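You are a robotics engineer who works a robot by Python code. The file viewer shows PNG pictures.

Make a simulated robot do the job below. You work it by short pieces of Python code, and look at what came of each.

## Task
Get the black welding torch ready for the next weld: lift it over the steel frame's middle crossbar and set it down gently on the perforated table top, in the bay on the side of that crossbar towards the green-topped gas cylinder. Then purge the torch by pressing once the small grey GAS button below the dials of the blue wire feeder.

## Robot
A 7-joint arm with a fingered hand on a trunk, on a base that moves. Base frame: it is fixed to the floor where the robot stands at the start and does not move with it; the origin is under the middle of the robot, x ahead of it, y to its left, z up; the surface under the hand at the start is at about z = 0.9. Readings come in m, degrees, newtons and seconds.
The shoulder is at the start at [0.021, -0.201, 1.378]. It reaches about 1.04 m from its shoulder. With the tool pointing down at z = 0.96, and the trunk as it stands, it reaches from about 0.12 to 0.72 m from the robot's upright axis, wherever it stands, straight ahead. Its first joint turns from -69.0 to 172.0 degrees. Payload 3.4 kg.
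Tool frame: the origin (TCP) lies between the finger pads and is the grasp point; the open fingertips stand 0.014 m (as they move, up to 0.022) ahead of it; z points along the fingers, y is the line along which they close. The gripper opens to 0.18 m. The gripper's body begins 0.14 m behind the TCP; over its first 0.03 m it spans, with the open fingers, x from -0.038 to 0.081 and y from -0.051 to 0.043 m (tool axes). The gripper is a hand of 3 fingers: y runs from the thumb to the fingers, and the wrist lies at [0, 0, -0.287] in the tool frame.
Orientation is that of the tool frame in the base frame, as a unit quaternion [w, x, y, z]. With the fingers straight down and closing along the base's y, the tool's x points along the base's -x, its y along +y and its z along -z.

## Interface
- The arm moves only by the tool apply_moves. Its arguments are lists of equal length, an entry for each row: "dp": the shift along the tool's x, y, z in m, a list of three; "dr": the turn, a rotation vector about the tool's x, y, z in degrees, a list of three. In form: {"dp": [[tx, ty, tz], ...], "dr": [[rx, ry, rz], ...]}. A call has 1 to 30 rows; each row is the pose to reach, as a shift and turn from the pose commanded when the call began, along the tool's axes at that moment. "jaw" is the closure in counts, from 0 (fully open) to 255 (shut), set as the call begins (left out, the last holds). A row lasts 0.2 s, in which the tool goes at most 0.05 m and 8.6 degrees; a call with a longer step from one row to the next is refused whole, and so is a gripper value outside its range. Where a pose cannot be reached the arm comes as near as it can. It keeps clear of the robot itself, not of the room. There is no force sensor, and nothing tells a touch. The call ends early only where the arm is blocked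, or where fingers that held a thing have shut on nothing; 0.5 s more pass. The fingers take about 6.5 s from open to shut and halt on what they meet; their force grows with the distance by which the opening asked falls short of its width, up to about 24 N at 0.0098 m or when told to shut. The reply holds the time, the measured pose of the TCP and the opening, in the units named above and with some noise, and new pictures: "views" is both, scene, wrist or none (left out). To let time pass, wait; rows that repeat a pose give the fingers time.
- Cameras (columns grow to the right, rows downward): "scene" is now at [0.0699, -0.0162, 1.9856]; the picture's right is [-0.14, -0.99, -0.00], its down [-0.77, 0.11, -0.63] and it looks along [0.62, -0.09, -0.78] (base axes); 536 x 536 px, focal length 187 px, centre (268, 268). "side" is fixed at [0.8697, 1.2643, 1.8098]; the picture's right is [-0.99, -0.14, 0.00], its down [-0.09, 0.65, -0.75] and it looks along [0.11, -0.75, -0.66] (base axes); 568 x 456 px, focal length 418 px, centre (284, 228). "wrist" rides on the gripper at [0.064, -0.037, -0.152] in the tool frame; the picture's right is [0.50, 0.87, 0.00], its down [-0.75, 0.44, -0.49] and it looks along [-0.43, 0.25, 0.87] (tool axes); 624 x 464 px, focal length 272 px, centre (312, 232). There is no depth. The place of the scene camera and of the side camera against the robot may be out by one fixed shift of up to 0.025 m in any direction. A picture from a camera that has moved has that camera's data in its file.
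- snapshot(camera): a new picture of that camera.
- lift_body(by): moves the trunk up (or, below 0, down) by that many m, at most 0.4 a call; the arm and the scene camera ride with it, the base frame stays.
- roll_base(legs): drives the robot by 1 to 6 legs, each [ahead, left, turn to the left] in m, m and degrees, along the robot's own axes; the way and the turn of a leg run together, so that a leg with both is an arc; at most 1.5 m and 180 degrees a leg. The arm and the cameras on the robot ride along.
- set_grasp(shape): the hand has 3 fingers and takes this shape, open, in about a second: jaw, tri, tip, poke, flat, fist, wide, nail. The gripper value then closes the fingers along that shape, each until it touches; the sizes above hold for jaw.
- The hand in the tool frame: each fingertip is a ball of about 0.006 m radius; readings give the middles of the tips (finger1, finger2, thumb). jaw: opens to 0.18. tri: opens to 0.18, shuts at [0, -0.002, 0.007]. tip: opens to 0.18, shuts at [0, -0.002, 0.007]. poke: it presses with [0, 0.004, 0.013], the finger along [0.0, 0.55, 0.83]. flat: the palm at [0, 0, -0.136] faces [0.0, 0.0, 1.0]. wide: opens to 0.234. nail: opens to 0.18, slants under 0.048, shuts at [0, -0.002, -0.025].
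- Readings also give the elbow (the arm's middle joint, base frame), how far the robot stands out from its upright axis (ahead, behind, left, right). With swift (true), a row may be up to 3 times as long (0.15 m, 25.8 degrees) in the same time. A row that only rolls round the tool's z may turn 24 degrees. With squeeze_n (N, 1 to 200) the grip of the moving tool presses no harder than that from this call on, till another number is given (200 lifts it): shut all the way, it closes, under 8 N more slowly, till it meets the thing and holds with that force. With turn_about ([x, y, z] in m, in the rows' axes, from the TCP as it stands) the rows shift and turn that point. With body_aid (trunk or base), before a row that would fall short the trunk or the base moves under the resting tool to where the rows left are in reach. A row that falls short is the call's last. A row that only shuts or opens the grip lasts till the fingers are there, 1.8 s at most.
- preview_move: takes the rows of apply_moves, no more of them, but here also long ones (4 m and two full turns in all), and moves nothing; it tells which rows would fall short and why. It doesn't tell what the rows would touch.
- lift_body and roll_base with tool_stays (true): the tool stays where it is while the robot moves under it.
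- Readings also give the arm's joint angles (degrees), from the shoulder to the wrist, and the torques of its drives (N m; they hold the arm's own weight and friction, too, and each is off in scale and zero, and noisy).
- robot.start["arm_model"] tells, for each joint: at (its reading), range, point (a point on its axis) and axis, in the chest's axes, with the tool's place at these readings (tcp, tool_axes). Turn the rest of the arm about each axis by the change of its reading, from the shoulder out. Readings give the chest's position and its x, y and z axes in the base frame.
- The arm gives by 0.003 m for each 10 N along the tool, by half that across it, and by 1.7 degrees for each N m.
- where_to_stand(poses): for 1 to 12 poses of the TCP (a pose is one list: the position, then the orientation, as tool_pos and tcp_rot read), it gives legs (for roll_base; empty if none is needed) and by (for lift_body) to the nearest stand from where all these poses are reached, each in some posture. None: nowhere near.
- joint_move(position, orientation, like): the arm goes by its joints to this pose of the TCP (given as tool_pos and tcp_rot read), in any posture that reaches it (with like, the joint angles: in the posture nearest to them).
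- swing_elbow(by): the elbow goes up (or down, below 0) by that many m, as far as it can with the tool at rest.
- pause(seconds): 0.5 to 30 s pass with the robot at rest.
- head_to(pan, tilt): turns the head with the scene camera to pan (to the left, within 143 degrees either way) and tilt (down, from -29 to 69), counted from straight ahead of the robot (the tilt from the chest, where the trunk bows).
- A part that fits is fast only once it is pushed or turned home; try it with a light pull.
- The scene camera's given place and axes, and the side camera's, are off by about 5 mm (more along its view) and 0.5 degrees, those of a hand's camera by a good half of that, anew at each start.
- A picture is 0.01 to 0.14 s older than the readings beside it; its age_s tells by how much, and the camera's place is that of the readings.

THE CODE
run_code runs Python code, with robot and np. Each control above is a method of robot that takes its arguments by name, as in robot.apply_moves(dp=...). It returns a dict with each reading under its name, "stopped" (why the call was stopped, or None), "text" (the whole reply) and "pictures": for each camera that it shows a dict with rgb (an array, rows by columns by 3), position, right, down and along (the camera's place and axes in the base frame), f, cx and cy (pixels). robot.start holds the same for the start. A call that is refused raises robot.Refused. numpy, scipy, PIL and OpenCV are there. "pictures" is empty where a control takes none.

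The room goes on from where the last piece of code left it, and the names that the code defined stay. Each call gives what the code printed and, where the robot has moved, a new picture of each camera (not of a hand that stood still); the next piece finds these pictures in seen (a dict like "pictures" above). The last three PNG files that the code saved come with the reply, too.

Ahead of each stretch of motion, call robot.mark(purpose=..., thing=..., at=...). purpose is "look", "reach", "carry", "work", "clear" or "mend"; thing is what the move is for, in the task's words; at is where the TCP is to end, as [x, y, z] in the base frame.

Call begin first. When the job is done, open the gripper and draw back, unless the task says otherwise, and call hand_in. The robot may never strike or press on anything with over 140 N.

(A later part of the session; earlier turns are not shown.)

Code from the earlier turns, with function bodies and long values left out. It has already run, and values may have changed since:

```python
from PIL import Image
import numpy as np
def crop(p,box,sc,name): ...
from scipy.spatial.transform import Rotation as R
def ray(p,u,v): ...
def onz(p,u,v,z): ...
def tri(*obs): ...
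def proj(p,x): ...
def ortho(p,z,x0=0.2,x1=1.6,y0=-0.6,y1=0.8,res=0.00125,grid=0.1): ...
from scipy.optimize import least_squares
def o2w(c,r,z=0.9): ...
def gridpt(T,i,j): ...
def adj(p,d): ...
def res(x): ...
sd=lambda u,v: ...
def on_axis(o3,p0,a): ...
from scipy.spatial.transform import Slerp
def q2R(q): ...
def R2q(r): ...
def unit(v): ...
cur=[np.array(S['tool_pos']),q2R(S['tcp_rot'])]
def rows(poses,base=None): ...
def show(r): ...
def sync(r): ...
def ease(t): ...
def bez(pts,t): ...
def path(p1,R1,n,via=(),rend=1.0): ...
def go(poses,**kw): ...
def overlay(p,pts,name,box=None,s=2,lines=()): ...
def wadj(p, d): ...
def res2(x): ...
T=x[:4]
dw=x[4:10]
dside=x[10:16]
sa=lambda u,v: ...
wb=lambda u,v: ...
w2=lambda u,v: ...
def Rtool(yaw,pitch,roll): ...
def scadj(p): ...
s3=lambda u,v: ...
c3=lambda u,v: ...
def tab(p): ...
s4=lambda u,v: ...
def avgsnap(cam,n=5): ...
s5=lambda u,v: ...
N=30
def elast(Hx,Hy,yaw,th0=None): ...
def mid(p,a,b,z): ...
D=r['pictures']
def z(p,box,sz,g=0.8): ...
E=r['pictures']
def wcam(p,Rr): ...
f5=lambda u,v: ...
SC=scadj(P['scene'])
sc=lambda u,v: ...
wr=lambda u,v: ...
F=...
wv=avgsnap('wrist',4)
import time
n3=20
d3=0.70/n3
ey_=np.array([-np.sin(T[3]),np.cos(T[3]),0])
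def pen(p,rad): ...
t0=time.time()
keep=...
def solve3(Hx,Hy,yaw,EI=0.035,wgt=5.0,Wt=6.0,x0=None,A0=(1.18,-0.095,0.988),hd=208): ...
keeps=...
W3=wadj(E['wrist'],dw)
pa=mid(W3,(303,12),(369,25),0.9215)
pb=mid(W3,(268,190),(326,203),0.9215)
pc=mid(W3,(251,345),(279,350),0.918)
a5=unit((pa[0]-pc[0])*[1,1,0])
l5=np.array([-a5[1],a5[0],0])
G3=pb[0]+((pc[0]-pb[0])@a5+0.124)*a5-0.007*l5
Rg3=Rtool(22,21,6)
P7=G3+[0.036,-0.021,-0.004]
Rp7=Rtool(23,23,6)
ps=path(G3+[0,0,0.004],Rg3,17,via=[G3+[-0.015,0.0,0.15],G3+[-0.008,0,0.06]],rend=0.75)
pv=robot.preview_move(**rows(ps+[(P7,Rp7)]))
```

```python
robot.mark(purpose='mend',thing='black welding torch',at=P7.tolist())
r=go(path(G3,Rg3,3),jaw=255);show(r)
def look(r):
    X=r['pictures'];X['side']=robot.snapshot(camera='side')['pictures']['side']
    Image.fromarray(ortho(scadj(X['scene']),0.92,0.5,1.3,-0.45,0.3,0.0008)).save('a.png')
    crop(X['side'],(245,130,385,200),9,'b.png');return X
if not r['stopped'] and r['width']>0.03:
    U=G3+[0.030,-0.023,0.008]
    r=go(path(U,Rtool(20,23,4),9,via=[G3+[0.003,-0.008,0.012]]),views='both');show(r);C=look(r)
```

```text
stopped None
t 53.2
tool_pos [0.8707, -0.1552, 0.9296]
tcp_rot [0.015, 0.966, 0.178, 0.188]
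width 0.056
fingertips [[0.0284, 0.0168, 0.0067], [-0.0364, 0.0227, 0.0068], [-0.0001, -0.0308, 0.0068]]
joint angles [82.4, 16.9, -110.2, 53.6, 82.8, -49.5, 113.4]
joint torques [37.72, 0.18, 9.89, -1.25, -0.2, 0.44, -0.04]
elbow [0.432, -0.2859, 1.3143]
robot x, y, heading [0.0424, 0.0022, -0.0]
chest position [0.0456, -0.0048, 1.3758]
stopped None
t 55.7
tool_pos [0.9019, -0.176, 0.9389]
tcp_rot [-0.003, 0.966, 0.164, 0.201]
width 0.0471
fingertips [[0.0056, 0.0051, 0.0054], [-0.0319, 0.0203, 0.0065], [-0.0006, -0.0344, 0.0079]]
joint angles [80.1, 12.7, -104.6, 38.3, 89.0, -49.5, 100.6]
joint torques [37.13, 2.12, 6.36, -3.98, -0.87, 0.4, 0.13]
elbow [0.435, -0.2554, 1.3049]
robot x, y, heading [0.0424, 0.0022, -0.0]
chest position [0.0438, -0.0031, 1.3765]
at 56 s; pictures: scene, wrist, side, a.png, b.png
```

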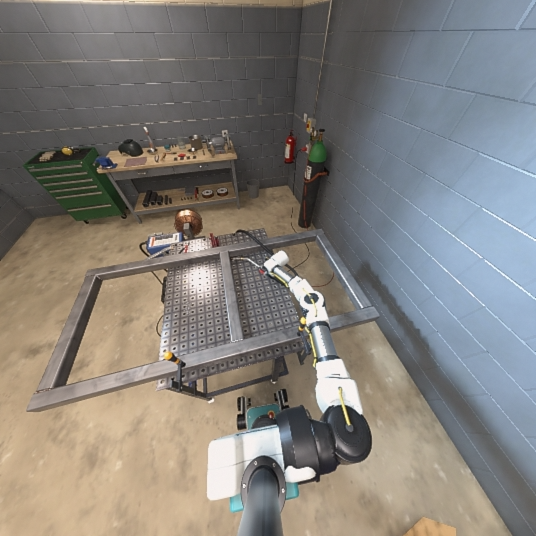

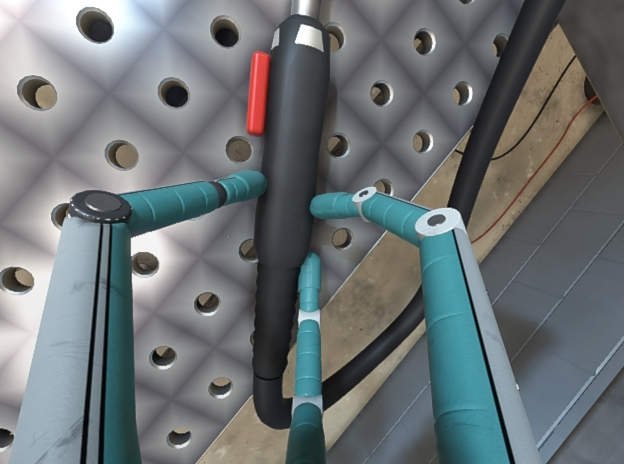

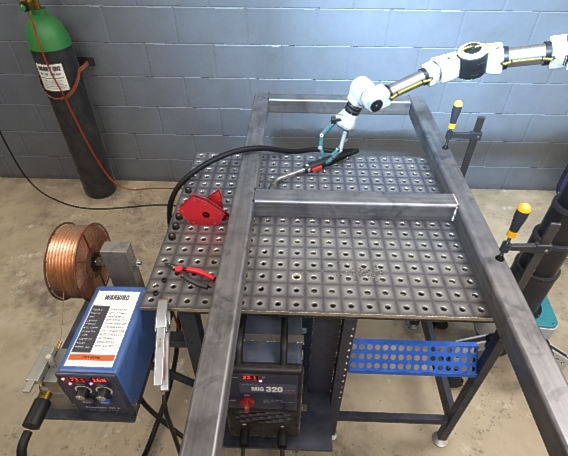

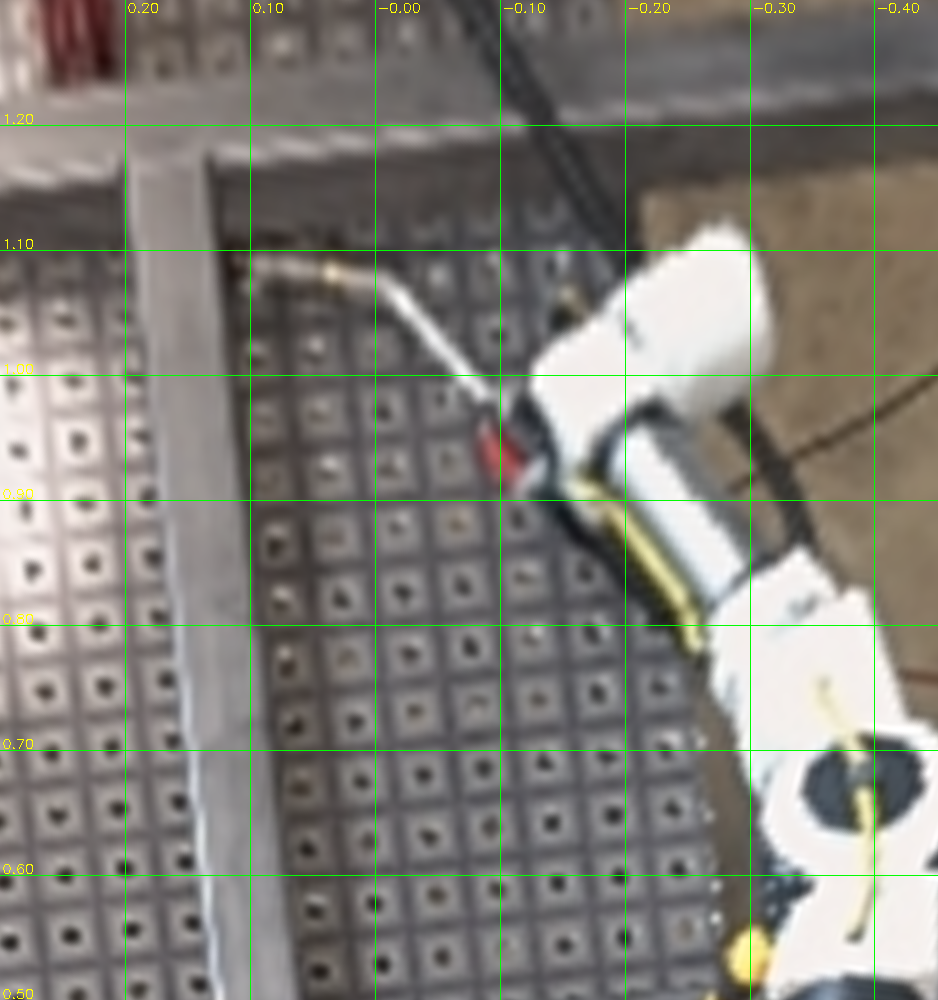

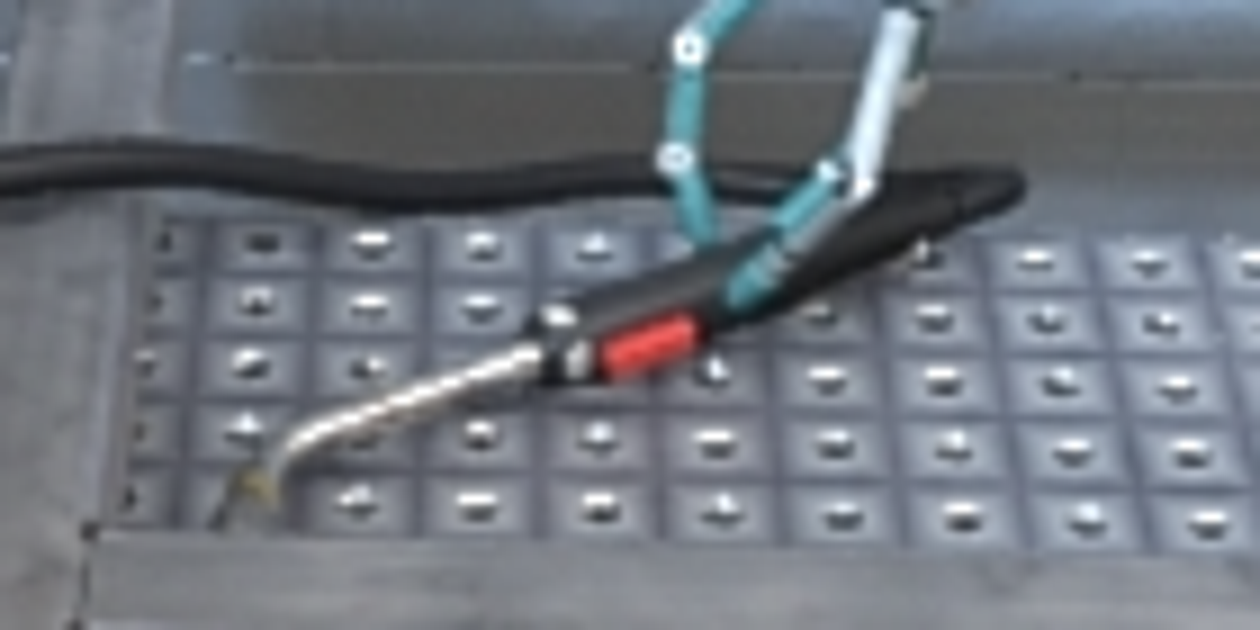

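```python
SC2=scadj(C['scene']);SD2=adj(C['side'],dside);W3=wadj(C['wrist'],dw)
so_=lambda c,r_:(SC2,*proj(SC2,[1.3-r_*0.0008,0.3-c*0.0008,0.92]));s6=lambda u,v:(SD2,245+u/9,130+v/9)
b=tri(so_(332,271),s6(257,487));print('brass',b,tab(b[0]))
b=tri(so_(388,283),s6(300,440));print('bend',b,tab(b[0]))
b=tri((W3,306,19),s6(540,353));print('front',b,tab(b[0]))
b=tri((W3,268,375),s6(958,198));print('tail',b,tab(b[0]))
SCd=scadj(D['scene']);b=tri((SCd,*proj(SCd,[1.3-297*0.0008,0.3-323*0.0008,0.92])),s6(288,513));print('brass before',b,tab(b[0]))
b=tri((wadj(E['wrist'],dw),265,347),s6(1020,232));print('tail before',b,tab(b[0]))
pa=mid(W3,(272,60),(331,66),0.9215);pb=mid(W3,(255,230),(311,234),0.9215);pc=mid(W3,(253,374),(282,376),0.918);print(pa,pb,pc)
a5=unit((pa[0]-pc[0])*[1,1,0]);print(np.degrees(np.arctan2(a5[1],a5[0])))
crop(C['wrist'],(160,0,460,440),3,'a.png')
```

```text
brass (array([1.0725, 0.0334, 0.9327]), [0.0005, 0.0005]) [ 0.6892 -0.5171  0.0302]
bend (array([ 1.0631, -0.01  ,  0.929 ]), [0.002, 0.002]) [ 0.6755 -0.5594  0.0265]
front (array([ 0.9748, -0.0947,  0.9256]), [0.0043, 0.0043]) [ 0.579  -0.6346  0.0231]
tail (array([ 0.7982, -0.246 ,  0.9229]), [0.0018, 0.0018]) [ 0.3878 -0.7671  0.0204]
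brass before (array([1.0584, 0.0408, 0.926 ]), [0.0011, 0.0011]) [ 0.676  -0.5084  0.0235]
tail before (array([ 0.7694, -0.2243,  0.9215]), [0.0009, 0.0009]) [ 0.3614 -0.7425  0.019 ]
(array([ 0.9632, -0.11  ,  0.9215]), np.float64(0.01801189302648146)) (array([ 0.8819, -0.1773,  0.9215]), np.float64(0.018690038708401056)) (array([ 0.7974, -0.2477,  0.918 ]), np.float64(0.010807185859290556))
39.70192729014625
at 56 s; pictures: a.png
```

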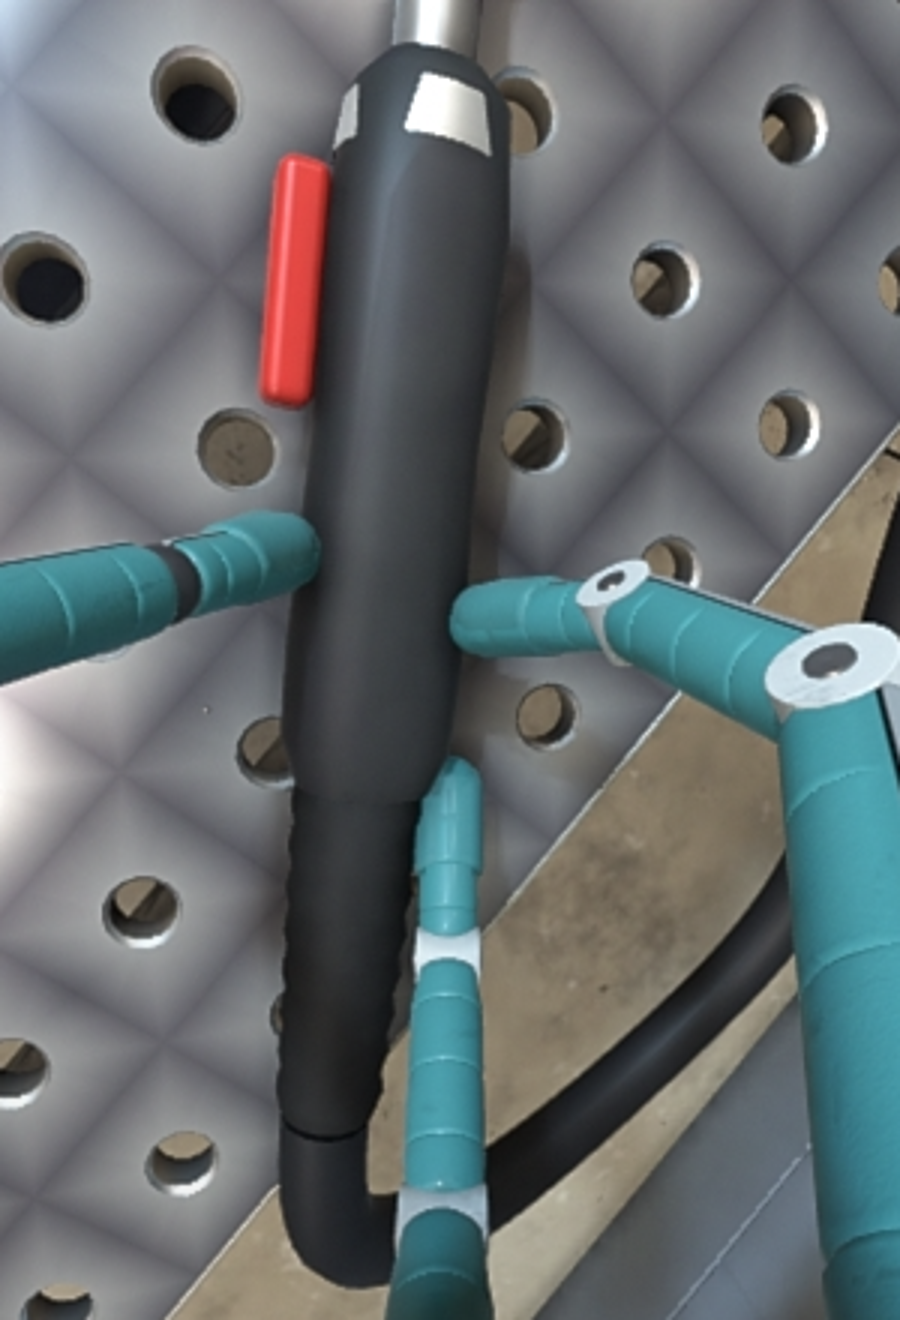

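```python
U2=U+[0.006,-0.002,-0.001];RU2=Rtool(12.5,23,5.5)
robot.mark(purpose='mend',thing='black welding torch',at=U2.tolist())
r=go(path(U2,RU2,6),views='both');show(r);C=look(r)
```

```text
stopped None
t 57.3
tool_pos [0.908, -0.1797, 0.9387]
tcp_rot [0.021, 0.973, 0.101, 0.205]
width 0.0484
fingertips [[0.0069, 0.0034, 0.0054], [-0.0319, 0.0203, 0.0065], [0.0005, -0.0362, 0.0073]]
joint angles [79.6, 9.3, -106.1, 34.0, 86.2, -50.3, 109.2]
joint torques [36.21, 1.84, 5.53, -3.98, -0.7, 0.41, 0.28]
elbow [0.4356, -0.2354, 1.2962]
robot x, y, heading [0.0425, 0.0022, -0.0]
chest position [0.0434, -0.0031, 1.3765]
at 57 s; pictures: scene, wrist, side, a.png, b.png
```

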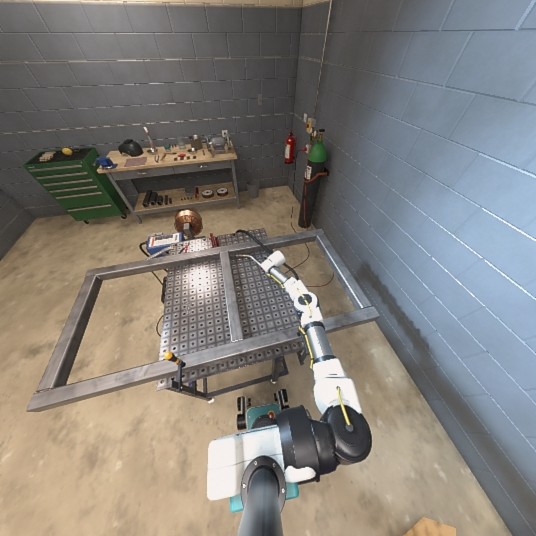

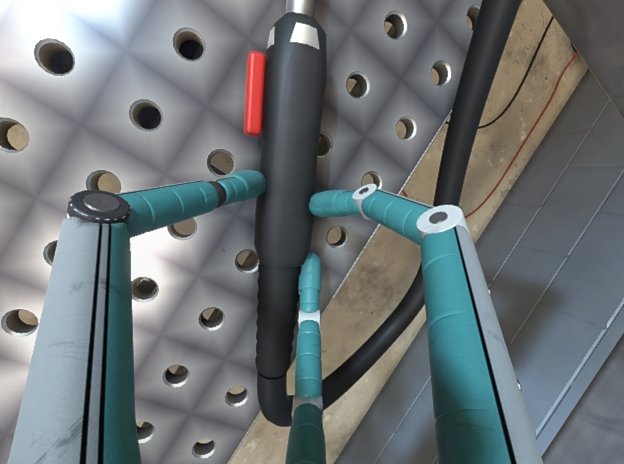

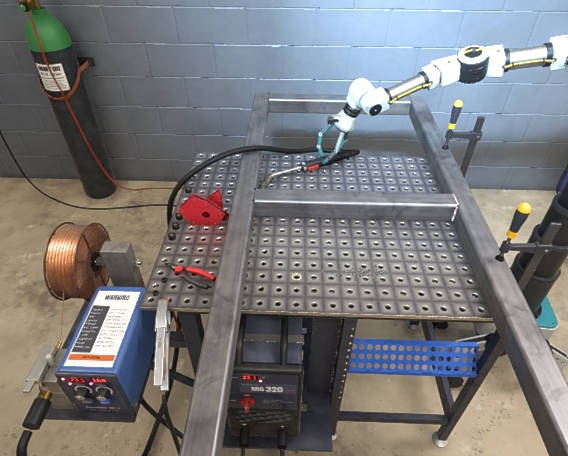

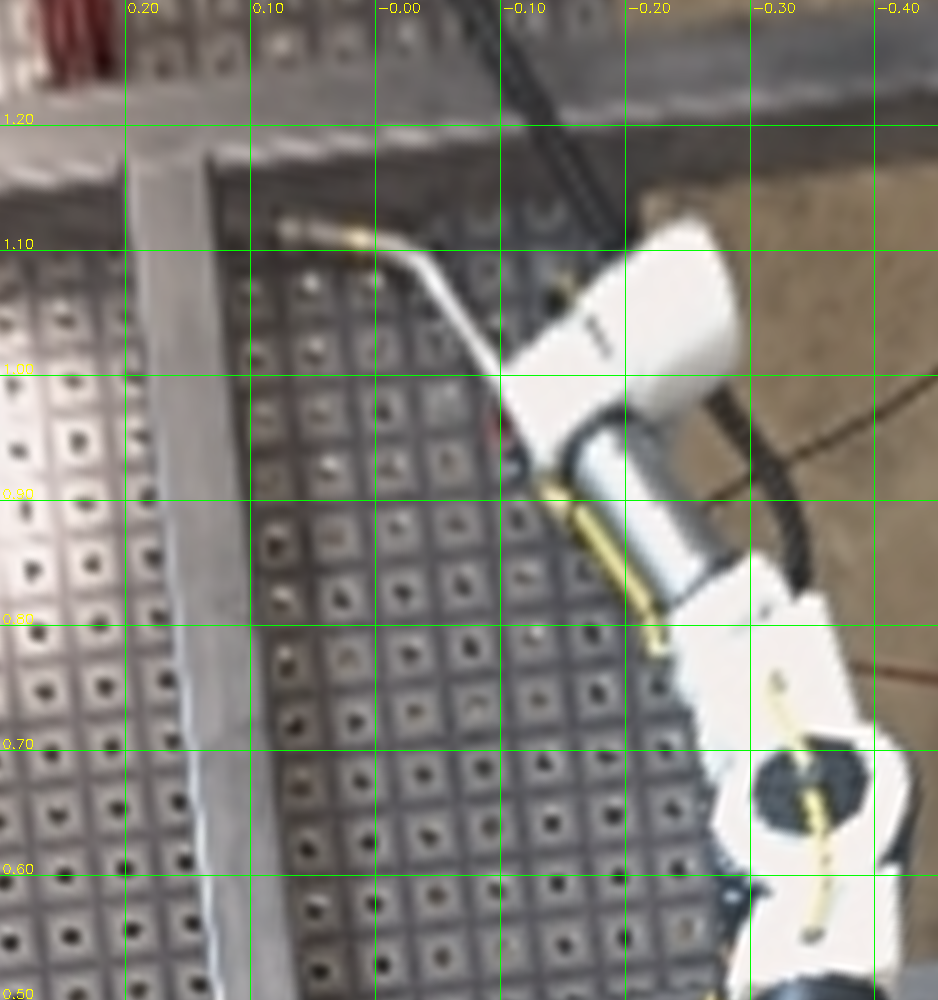

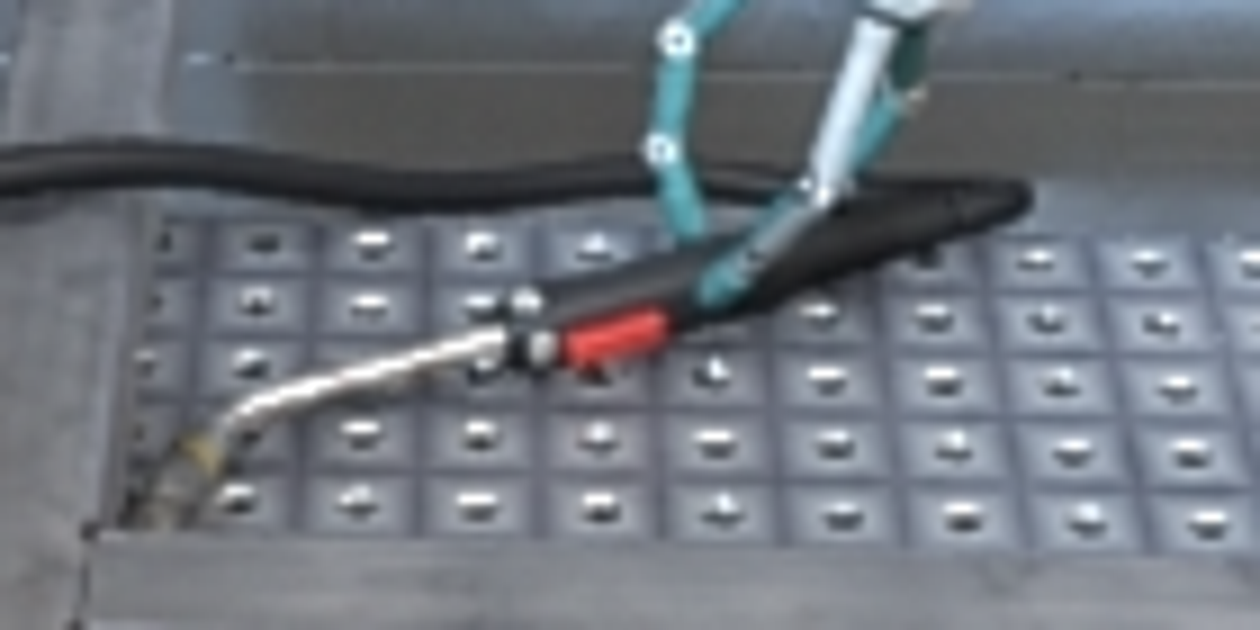

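```python
robot.mark(purpose='clear',thing='black welding torch',at=U2.tolist())
r=go([(U2,RU2)]*2,jaw=110,views='both');show(r);C=look(r)
```

```text
stopped None
t 59.3
tool_pos [0.9085, -0.179, 0.9361]
tcp_rot [0.023, 0.974, 0.097, 0.204]
width 0.1027
fingertips [[0.0503, 0.0283, 0.0075], [-0.0505, 0.0287, 0.0076], [-0.0005, -0.0583, 0.0066]]
joint angles [79.4, 8.7, -106.2, 33.2, 86.1, -50.5, 109.7]
joint torques [38.97, 0.2, 5.97, -1.24, -0.45, 0.35, 0.03]
elbow [0.4389, -0.2283, 1.2988]
robot x, y, heading [0.0425, 0.0022, -0.0]
chest position [0.0456, -0.0038, 1.3779]
at 59 s; pictures: scene, wrist, side, a.png, b.png
```

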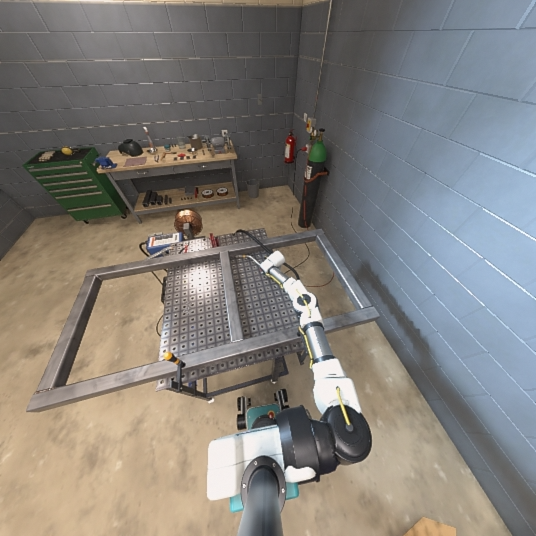

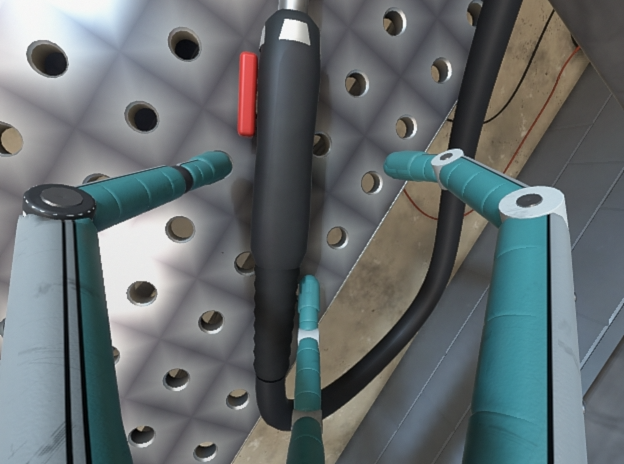

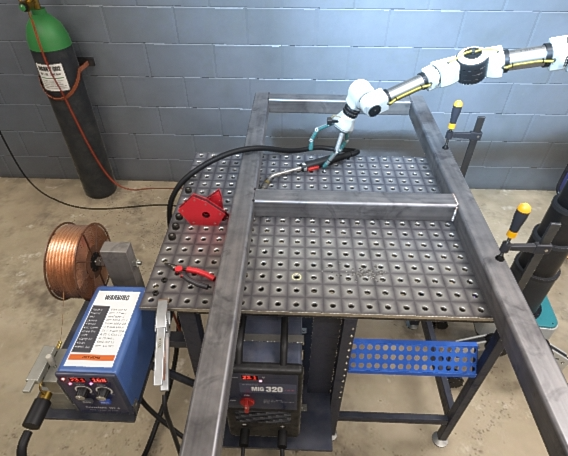

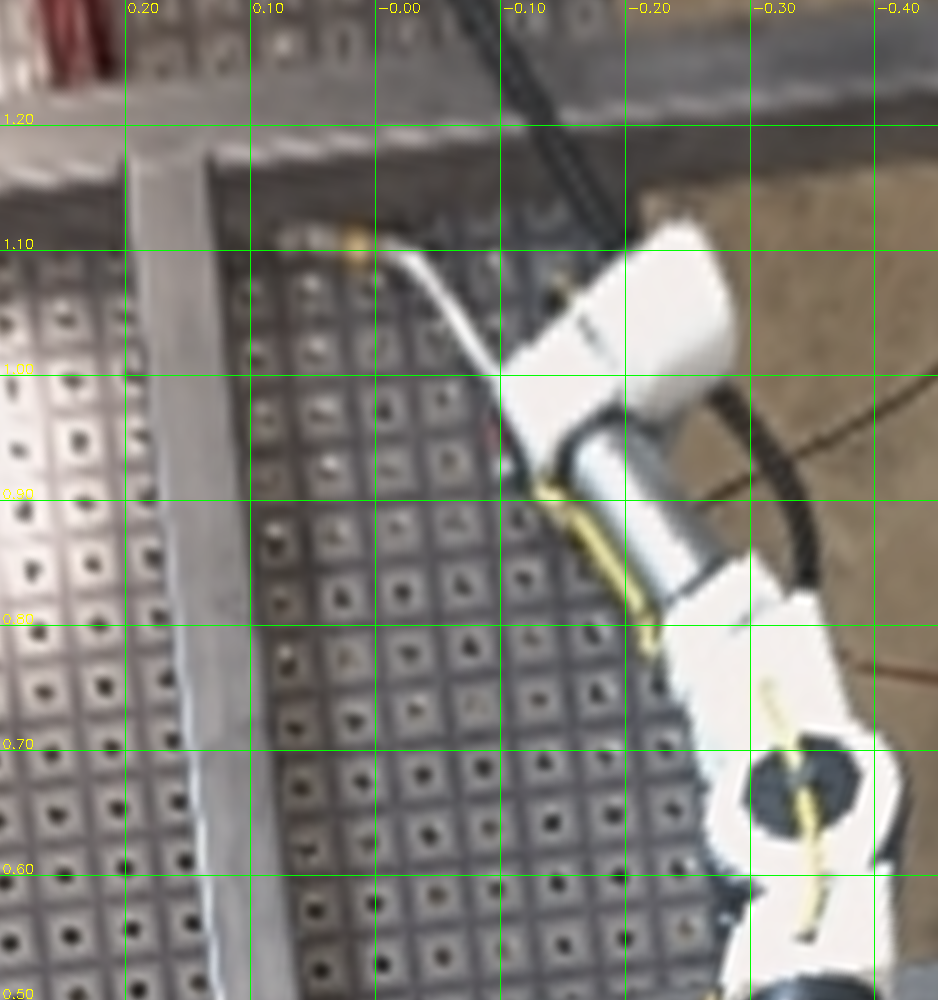

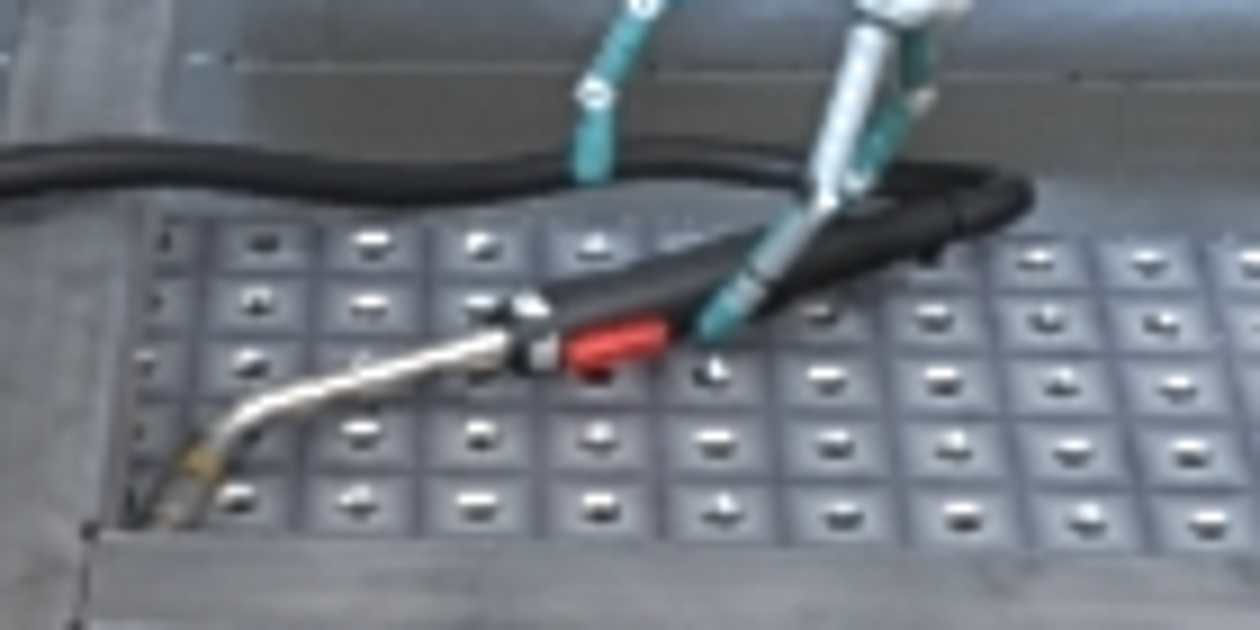

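```python
Vw=np.array([0.88,-0.04,1.17]);Rv=Rtool(65,28,44)
n=15;sl=Slerp([0,1],R.concatenate([cur[1],Rv]))
ps=[(bez([cur[0],cur[0]+[0.008,-0.014,0.05],cur[0]+[0,-0.005,0.13],Vw],ease(k/n)),sl(ease(max(0,(k-2)/(n-2))))) for k in range(1,n+1)]
pv=robot.preview_move(**rows(ps));print(pv['text'])
if 'every row' in pv['text']:
    robot.mark(purpose='clear',thing='black welding torch',at=Vw.tolist())
    r=go(ps,views='both');show(r)
    F=r['pictures'];F['side']=robot.snapshot(camera='side')['pictures']['side']
    Image.fromarray(ortho(wadj(F['wrist'],dw),0.915,0.9,1.2,-0.1,0.25,0.0003,grid=0.05)).save('a.png')
    crop(F['side'],(245,130,385,200),9,'c.png')
    Image.fromarray(ortho(scadj(F['scene']),0.0,-1.0,3.4,-1.4,3.4,0.004,grid=0.5)).save('b.png')
```

```text
every row is in reach
fingertips at the last pose, as now bent (base frame): [[0.917, -0.015, 1.207], [0.881, -0.095, 1.16], [0.854, -0.003, 1.131]]
stopped None
t 62.8
tool_pos [0.8768, -0.0366, 1.1716]
tcp_rot [0.187, 0.807, 0.407, 0.384]
width 0.1027
fingertips [[0.0503, 0.0283, 0.0075], [-0.0505, 0.0287, 0.0076], [-0.0005, -0.0583, 0.0066]]
joint angles [102.8, 20.8, -119.7, 88.0, 46.0, -52.7, 129.4]
joint torques [34.97, 0.37, 11.99, -2.71, -0.43, 0.0, -0.03]
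elbow [0.4235, -0.3116, 1.4462]
robot x, y, heading [0.0424, 0.0022, -0.0]
chest position [0.0462, -0.0031, 1.3796]
at 63 s; pictures: scene, wrist, side, a.png, c.png, b.png
```

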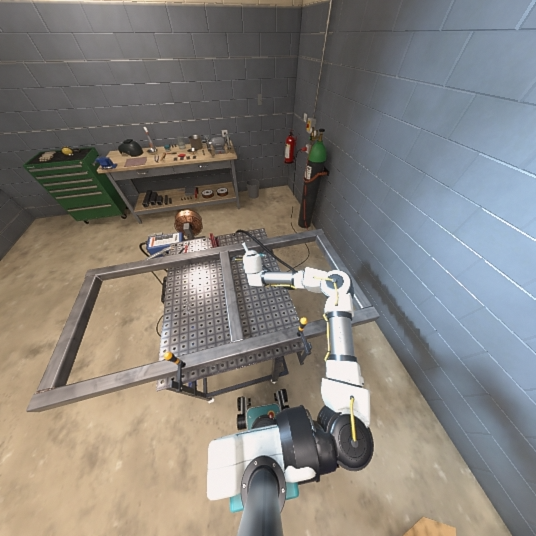

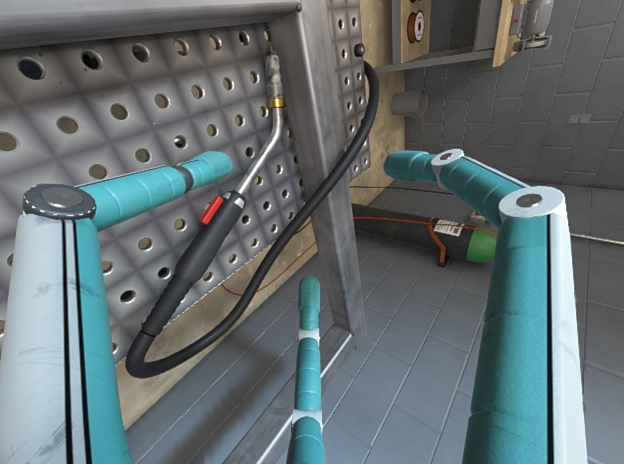

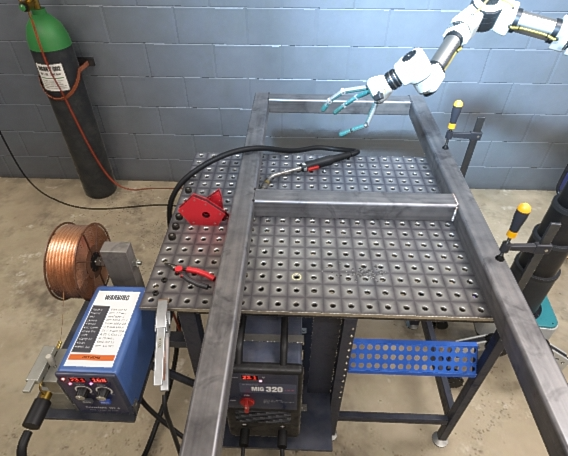

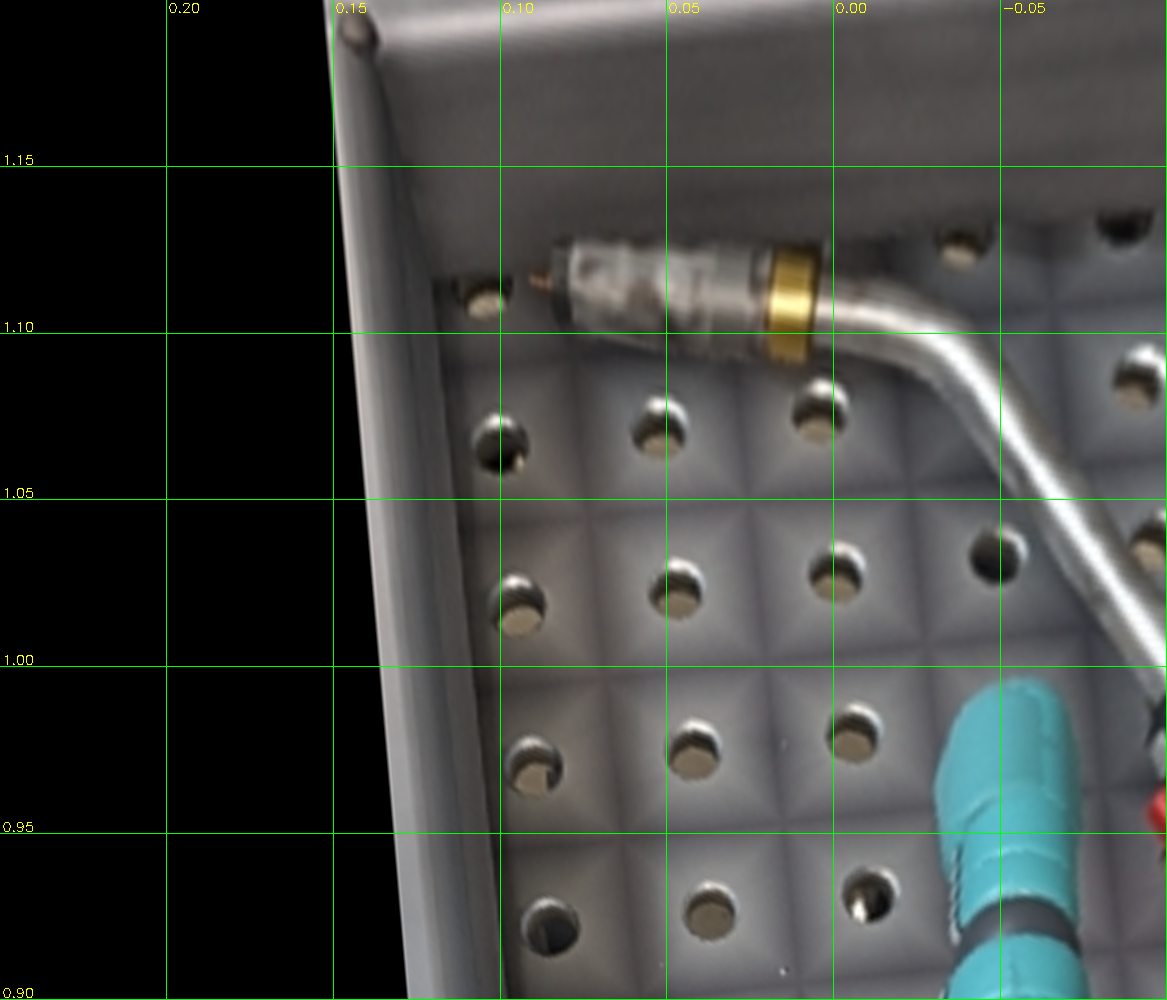

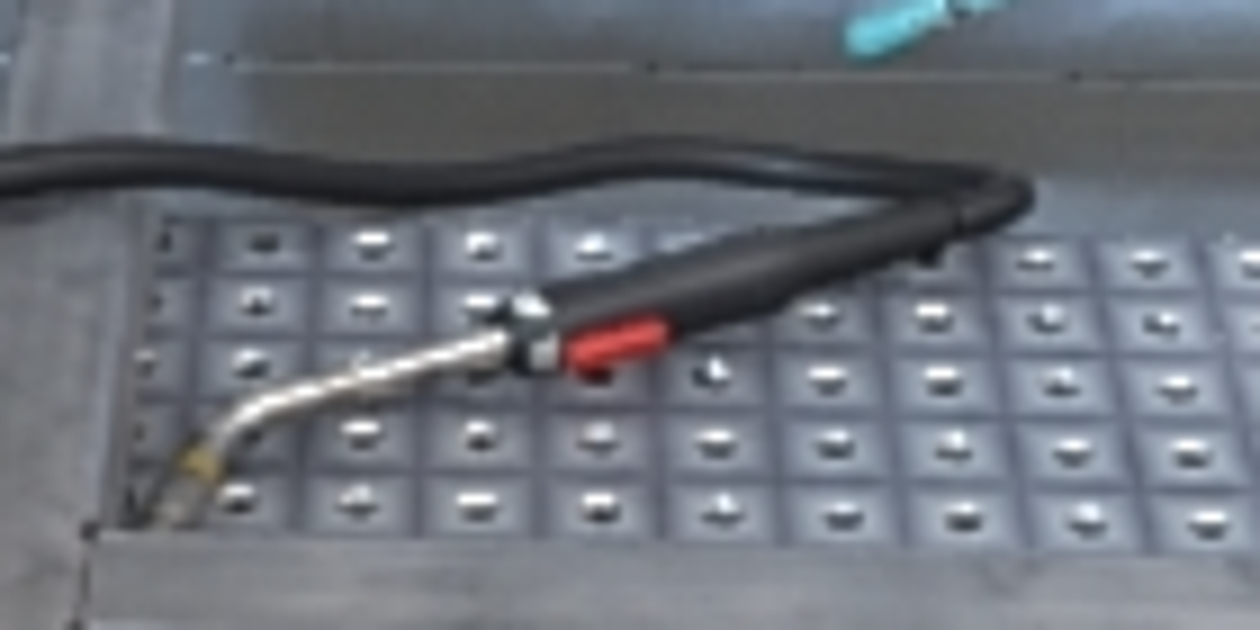

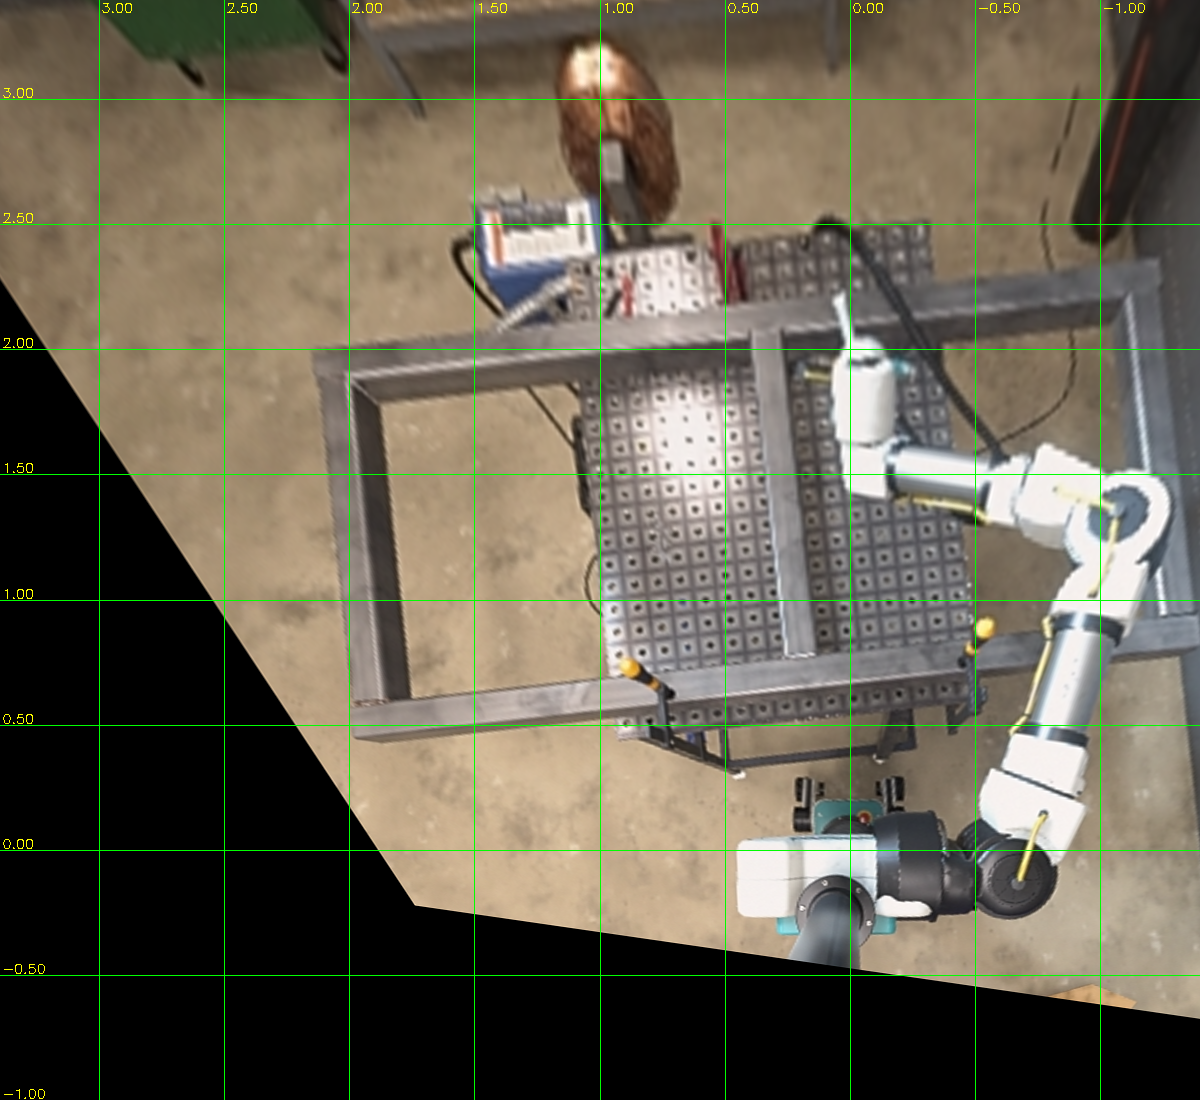

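```python
W4=wadj(F['wrist'],dw);SD2=adj(avgsnap('side',3),dside)
wo=lambda c,r_:proj(W4,[1.2-r_*0.0003,0.25-c*0.0003,0.915])
ob4=[(wo(499,444),(14,9)),(wo(659,427),(14,10)),(wo(820,409),(14,11)),(wo(517,606),(13,9)),(wo(676,590),(13,10)),(wo(837,572),(13,11)),(wo(998,555),(13,12)),(wo(533,767),(12,9)),(wo(692,750),(12,10)),(wo(853,733),(12,11)),(wo(550,927),(12,9)),(wo(709,912),(12,10)),(wo(870,895),(12,11)),(np.array([67,125]),(10,11)),(np.array([31,68]),(10,9))][:-2]
g=least_squares(lambda d:np.r_[np.concatenate([(proj(adj(W4,d),gridpt(T,*ij))-uv)/0.3 for uv,ij in ob4]),d[:3]/0.003,d[3:]/0.005],np.zeros(6));print(g.x,np.sqrt(np.mean(g.fun**2)))
W5=adj(W4,g.x);s6=lambda u,v:(SD2,245+u/9,130+v/9)
b=tri((W5,*wo(792,305)),s6(201,463));print('brass',b,tab(b[0]))
for zz in(0.914,0.919): print('tip',zz,tab(onz(W5,*wo(555,281),zz)))
print('bar foot wrist',tab(onz(W5,*wo(500,275),0.9025)),'side',tab(onz(*s6(123,505),0.9025)),'tack',tab(tri((W5,*wo(358,35)),s6(90,531))[0]))
Image.fromarray(z(SD2,(248,170,288,195),(1200,750),0.9)).save('a.png')
Image.fromarray(z(SD2,(55,365,125,425),(1120,960),0.8)).save('b.png')
```

```text
[ 0.0698  0.0051 -0.     -0.0067  0.1137 -0.008 ] 30.543732846409906
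brass (array([1.0981, 0.0155, 0.9291]), [0.0008, 0.0008]) [ 0.7129 -0.5376  0.0266]
tip 0.914 [ 0.7358 -0.4757  0.0115]
tip 0.919 [ 0.7319 -0.4759  0.0165]
bar foot wrist [ 0.7478 -0.4602  0.    ] side [ 0.7468 -0.5451  0.    ] tack [ 0.749  -0.4389  0.0645]
at 63 s; pictures: a.png, b.png
```

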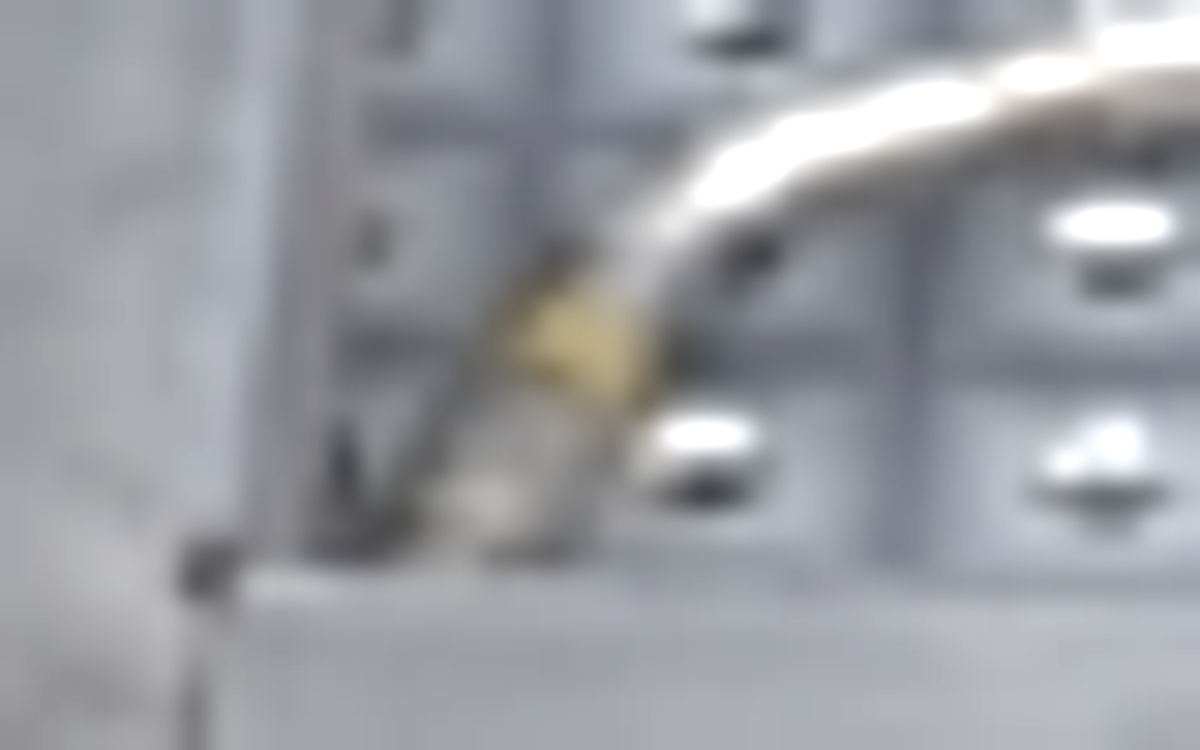

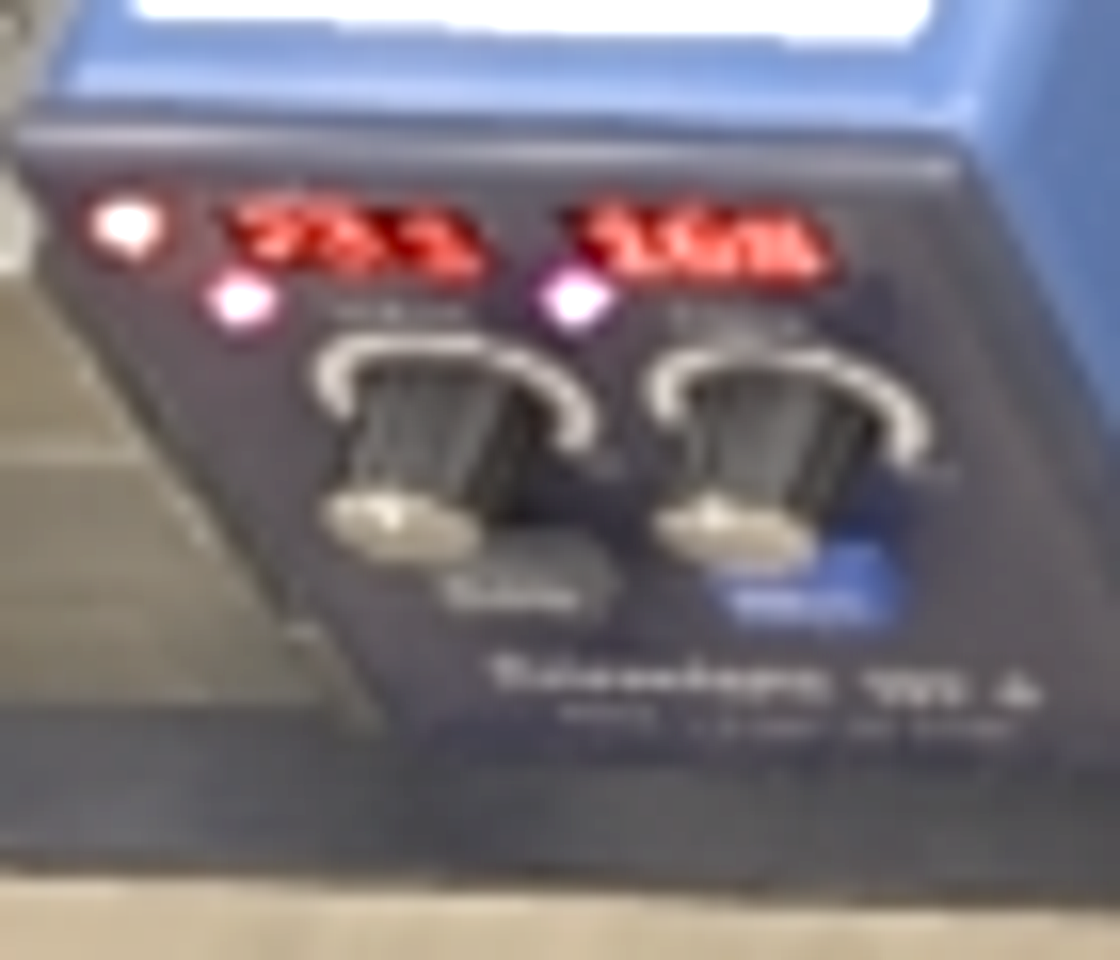

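```python
ob4=ob4[:10]+[(uv,(11,ij[1])) for uv,ij in ob4[10:]]
g=least_squares(lambda d:np.r_[np.concatenate([(proj(adj(W4,d),gridpt(T,*ij))-uv)/0.3 for uv,ij in ob4]),d[:3]/0.003,d[3:]/0.005],np.zeros(6));print(g.x,np.sqrt(np.mean(g.fun**2)))
W5=adj(W4,g.x)
b=tri((W5,*wo(792,305)),s6(201,463));print('brass',b,tab(b[0]))
for zz in(0.914,0.919): print('tip',zz,tab(onz(W5,*wo(555,281),zz)))
print('bar foot',tab(onz(W5,*wo(500,275),0.9025)))
torch_ref=SD2
nP=unit([-0.108,0.994,0]);pP=onz(SD2,55+490/16,365+150/16,0.888)
def onplane(p,u,v,p0,n):
    o,d=ray(p,u,v);return o+d*((p0-o)@n)/(d@n)
Bt=onplane(SD2,55+515/16,365+595/16,pP+0.006*nP,nP);print('panel',pP,'button',Bt)
print('spool post',tri((SD2,116,247),(SC,130+286/5,190+160/5)),'spool top',tri((SD2,65,236),(SC,130+292/5,190+100/5)))
robot.mark(purpose='look',thing='the way to the blue wire feeder',at=cur[0].tolist())
r=robot.head_to(pan=70,tilt=51);Hd=r['pictures']['scene']
Image.fromarray(ortho(scadj(Hd),0.0,-1.6,2.8,-1.0,3.6,0.004,grid=0.5)).save('b.png')
```

```text
[ 0.0019 -0.001   0.0007  0.0004  0.0051 -0.0008] 0.54071571083816
brass (array([1.0988, 0.0115, 0.9259]), [0.0011, 0.0011]) [ 0.7131 -0.5416  0.0235]
tip 0.914 [ 0.7372 -0.4729  0.0115]
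tip 0.919 [ 0.7324 -0.4731  0.0165]
bar foot [ 0.7519 -0.4558  0.    ]
panel [1.4055 0.8069 0.888 ] button [1.4387 0.8166 0.7582]
spool post (array([1.4617, 0.4677, 0.983 ]), [0.004, 0.004]) spool top (array([1.6081, 0.4675, 1.0043]), [0.0022, 0.0022])
at 65 s; pictures: scene, wrist, side, b.png
```

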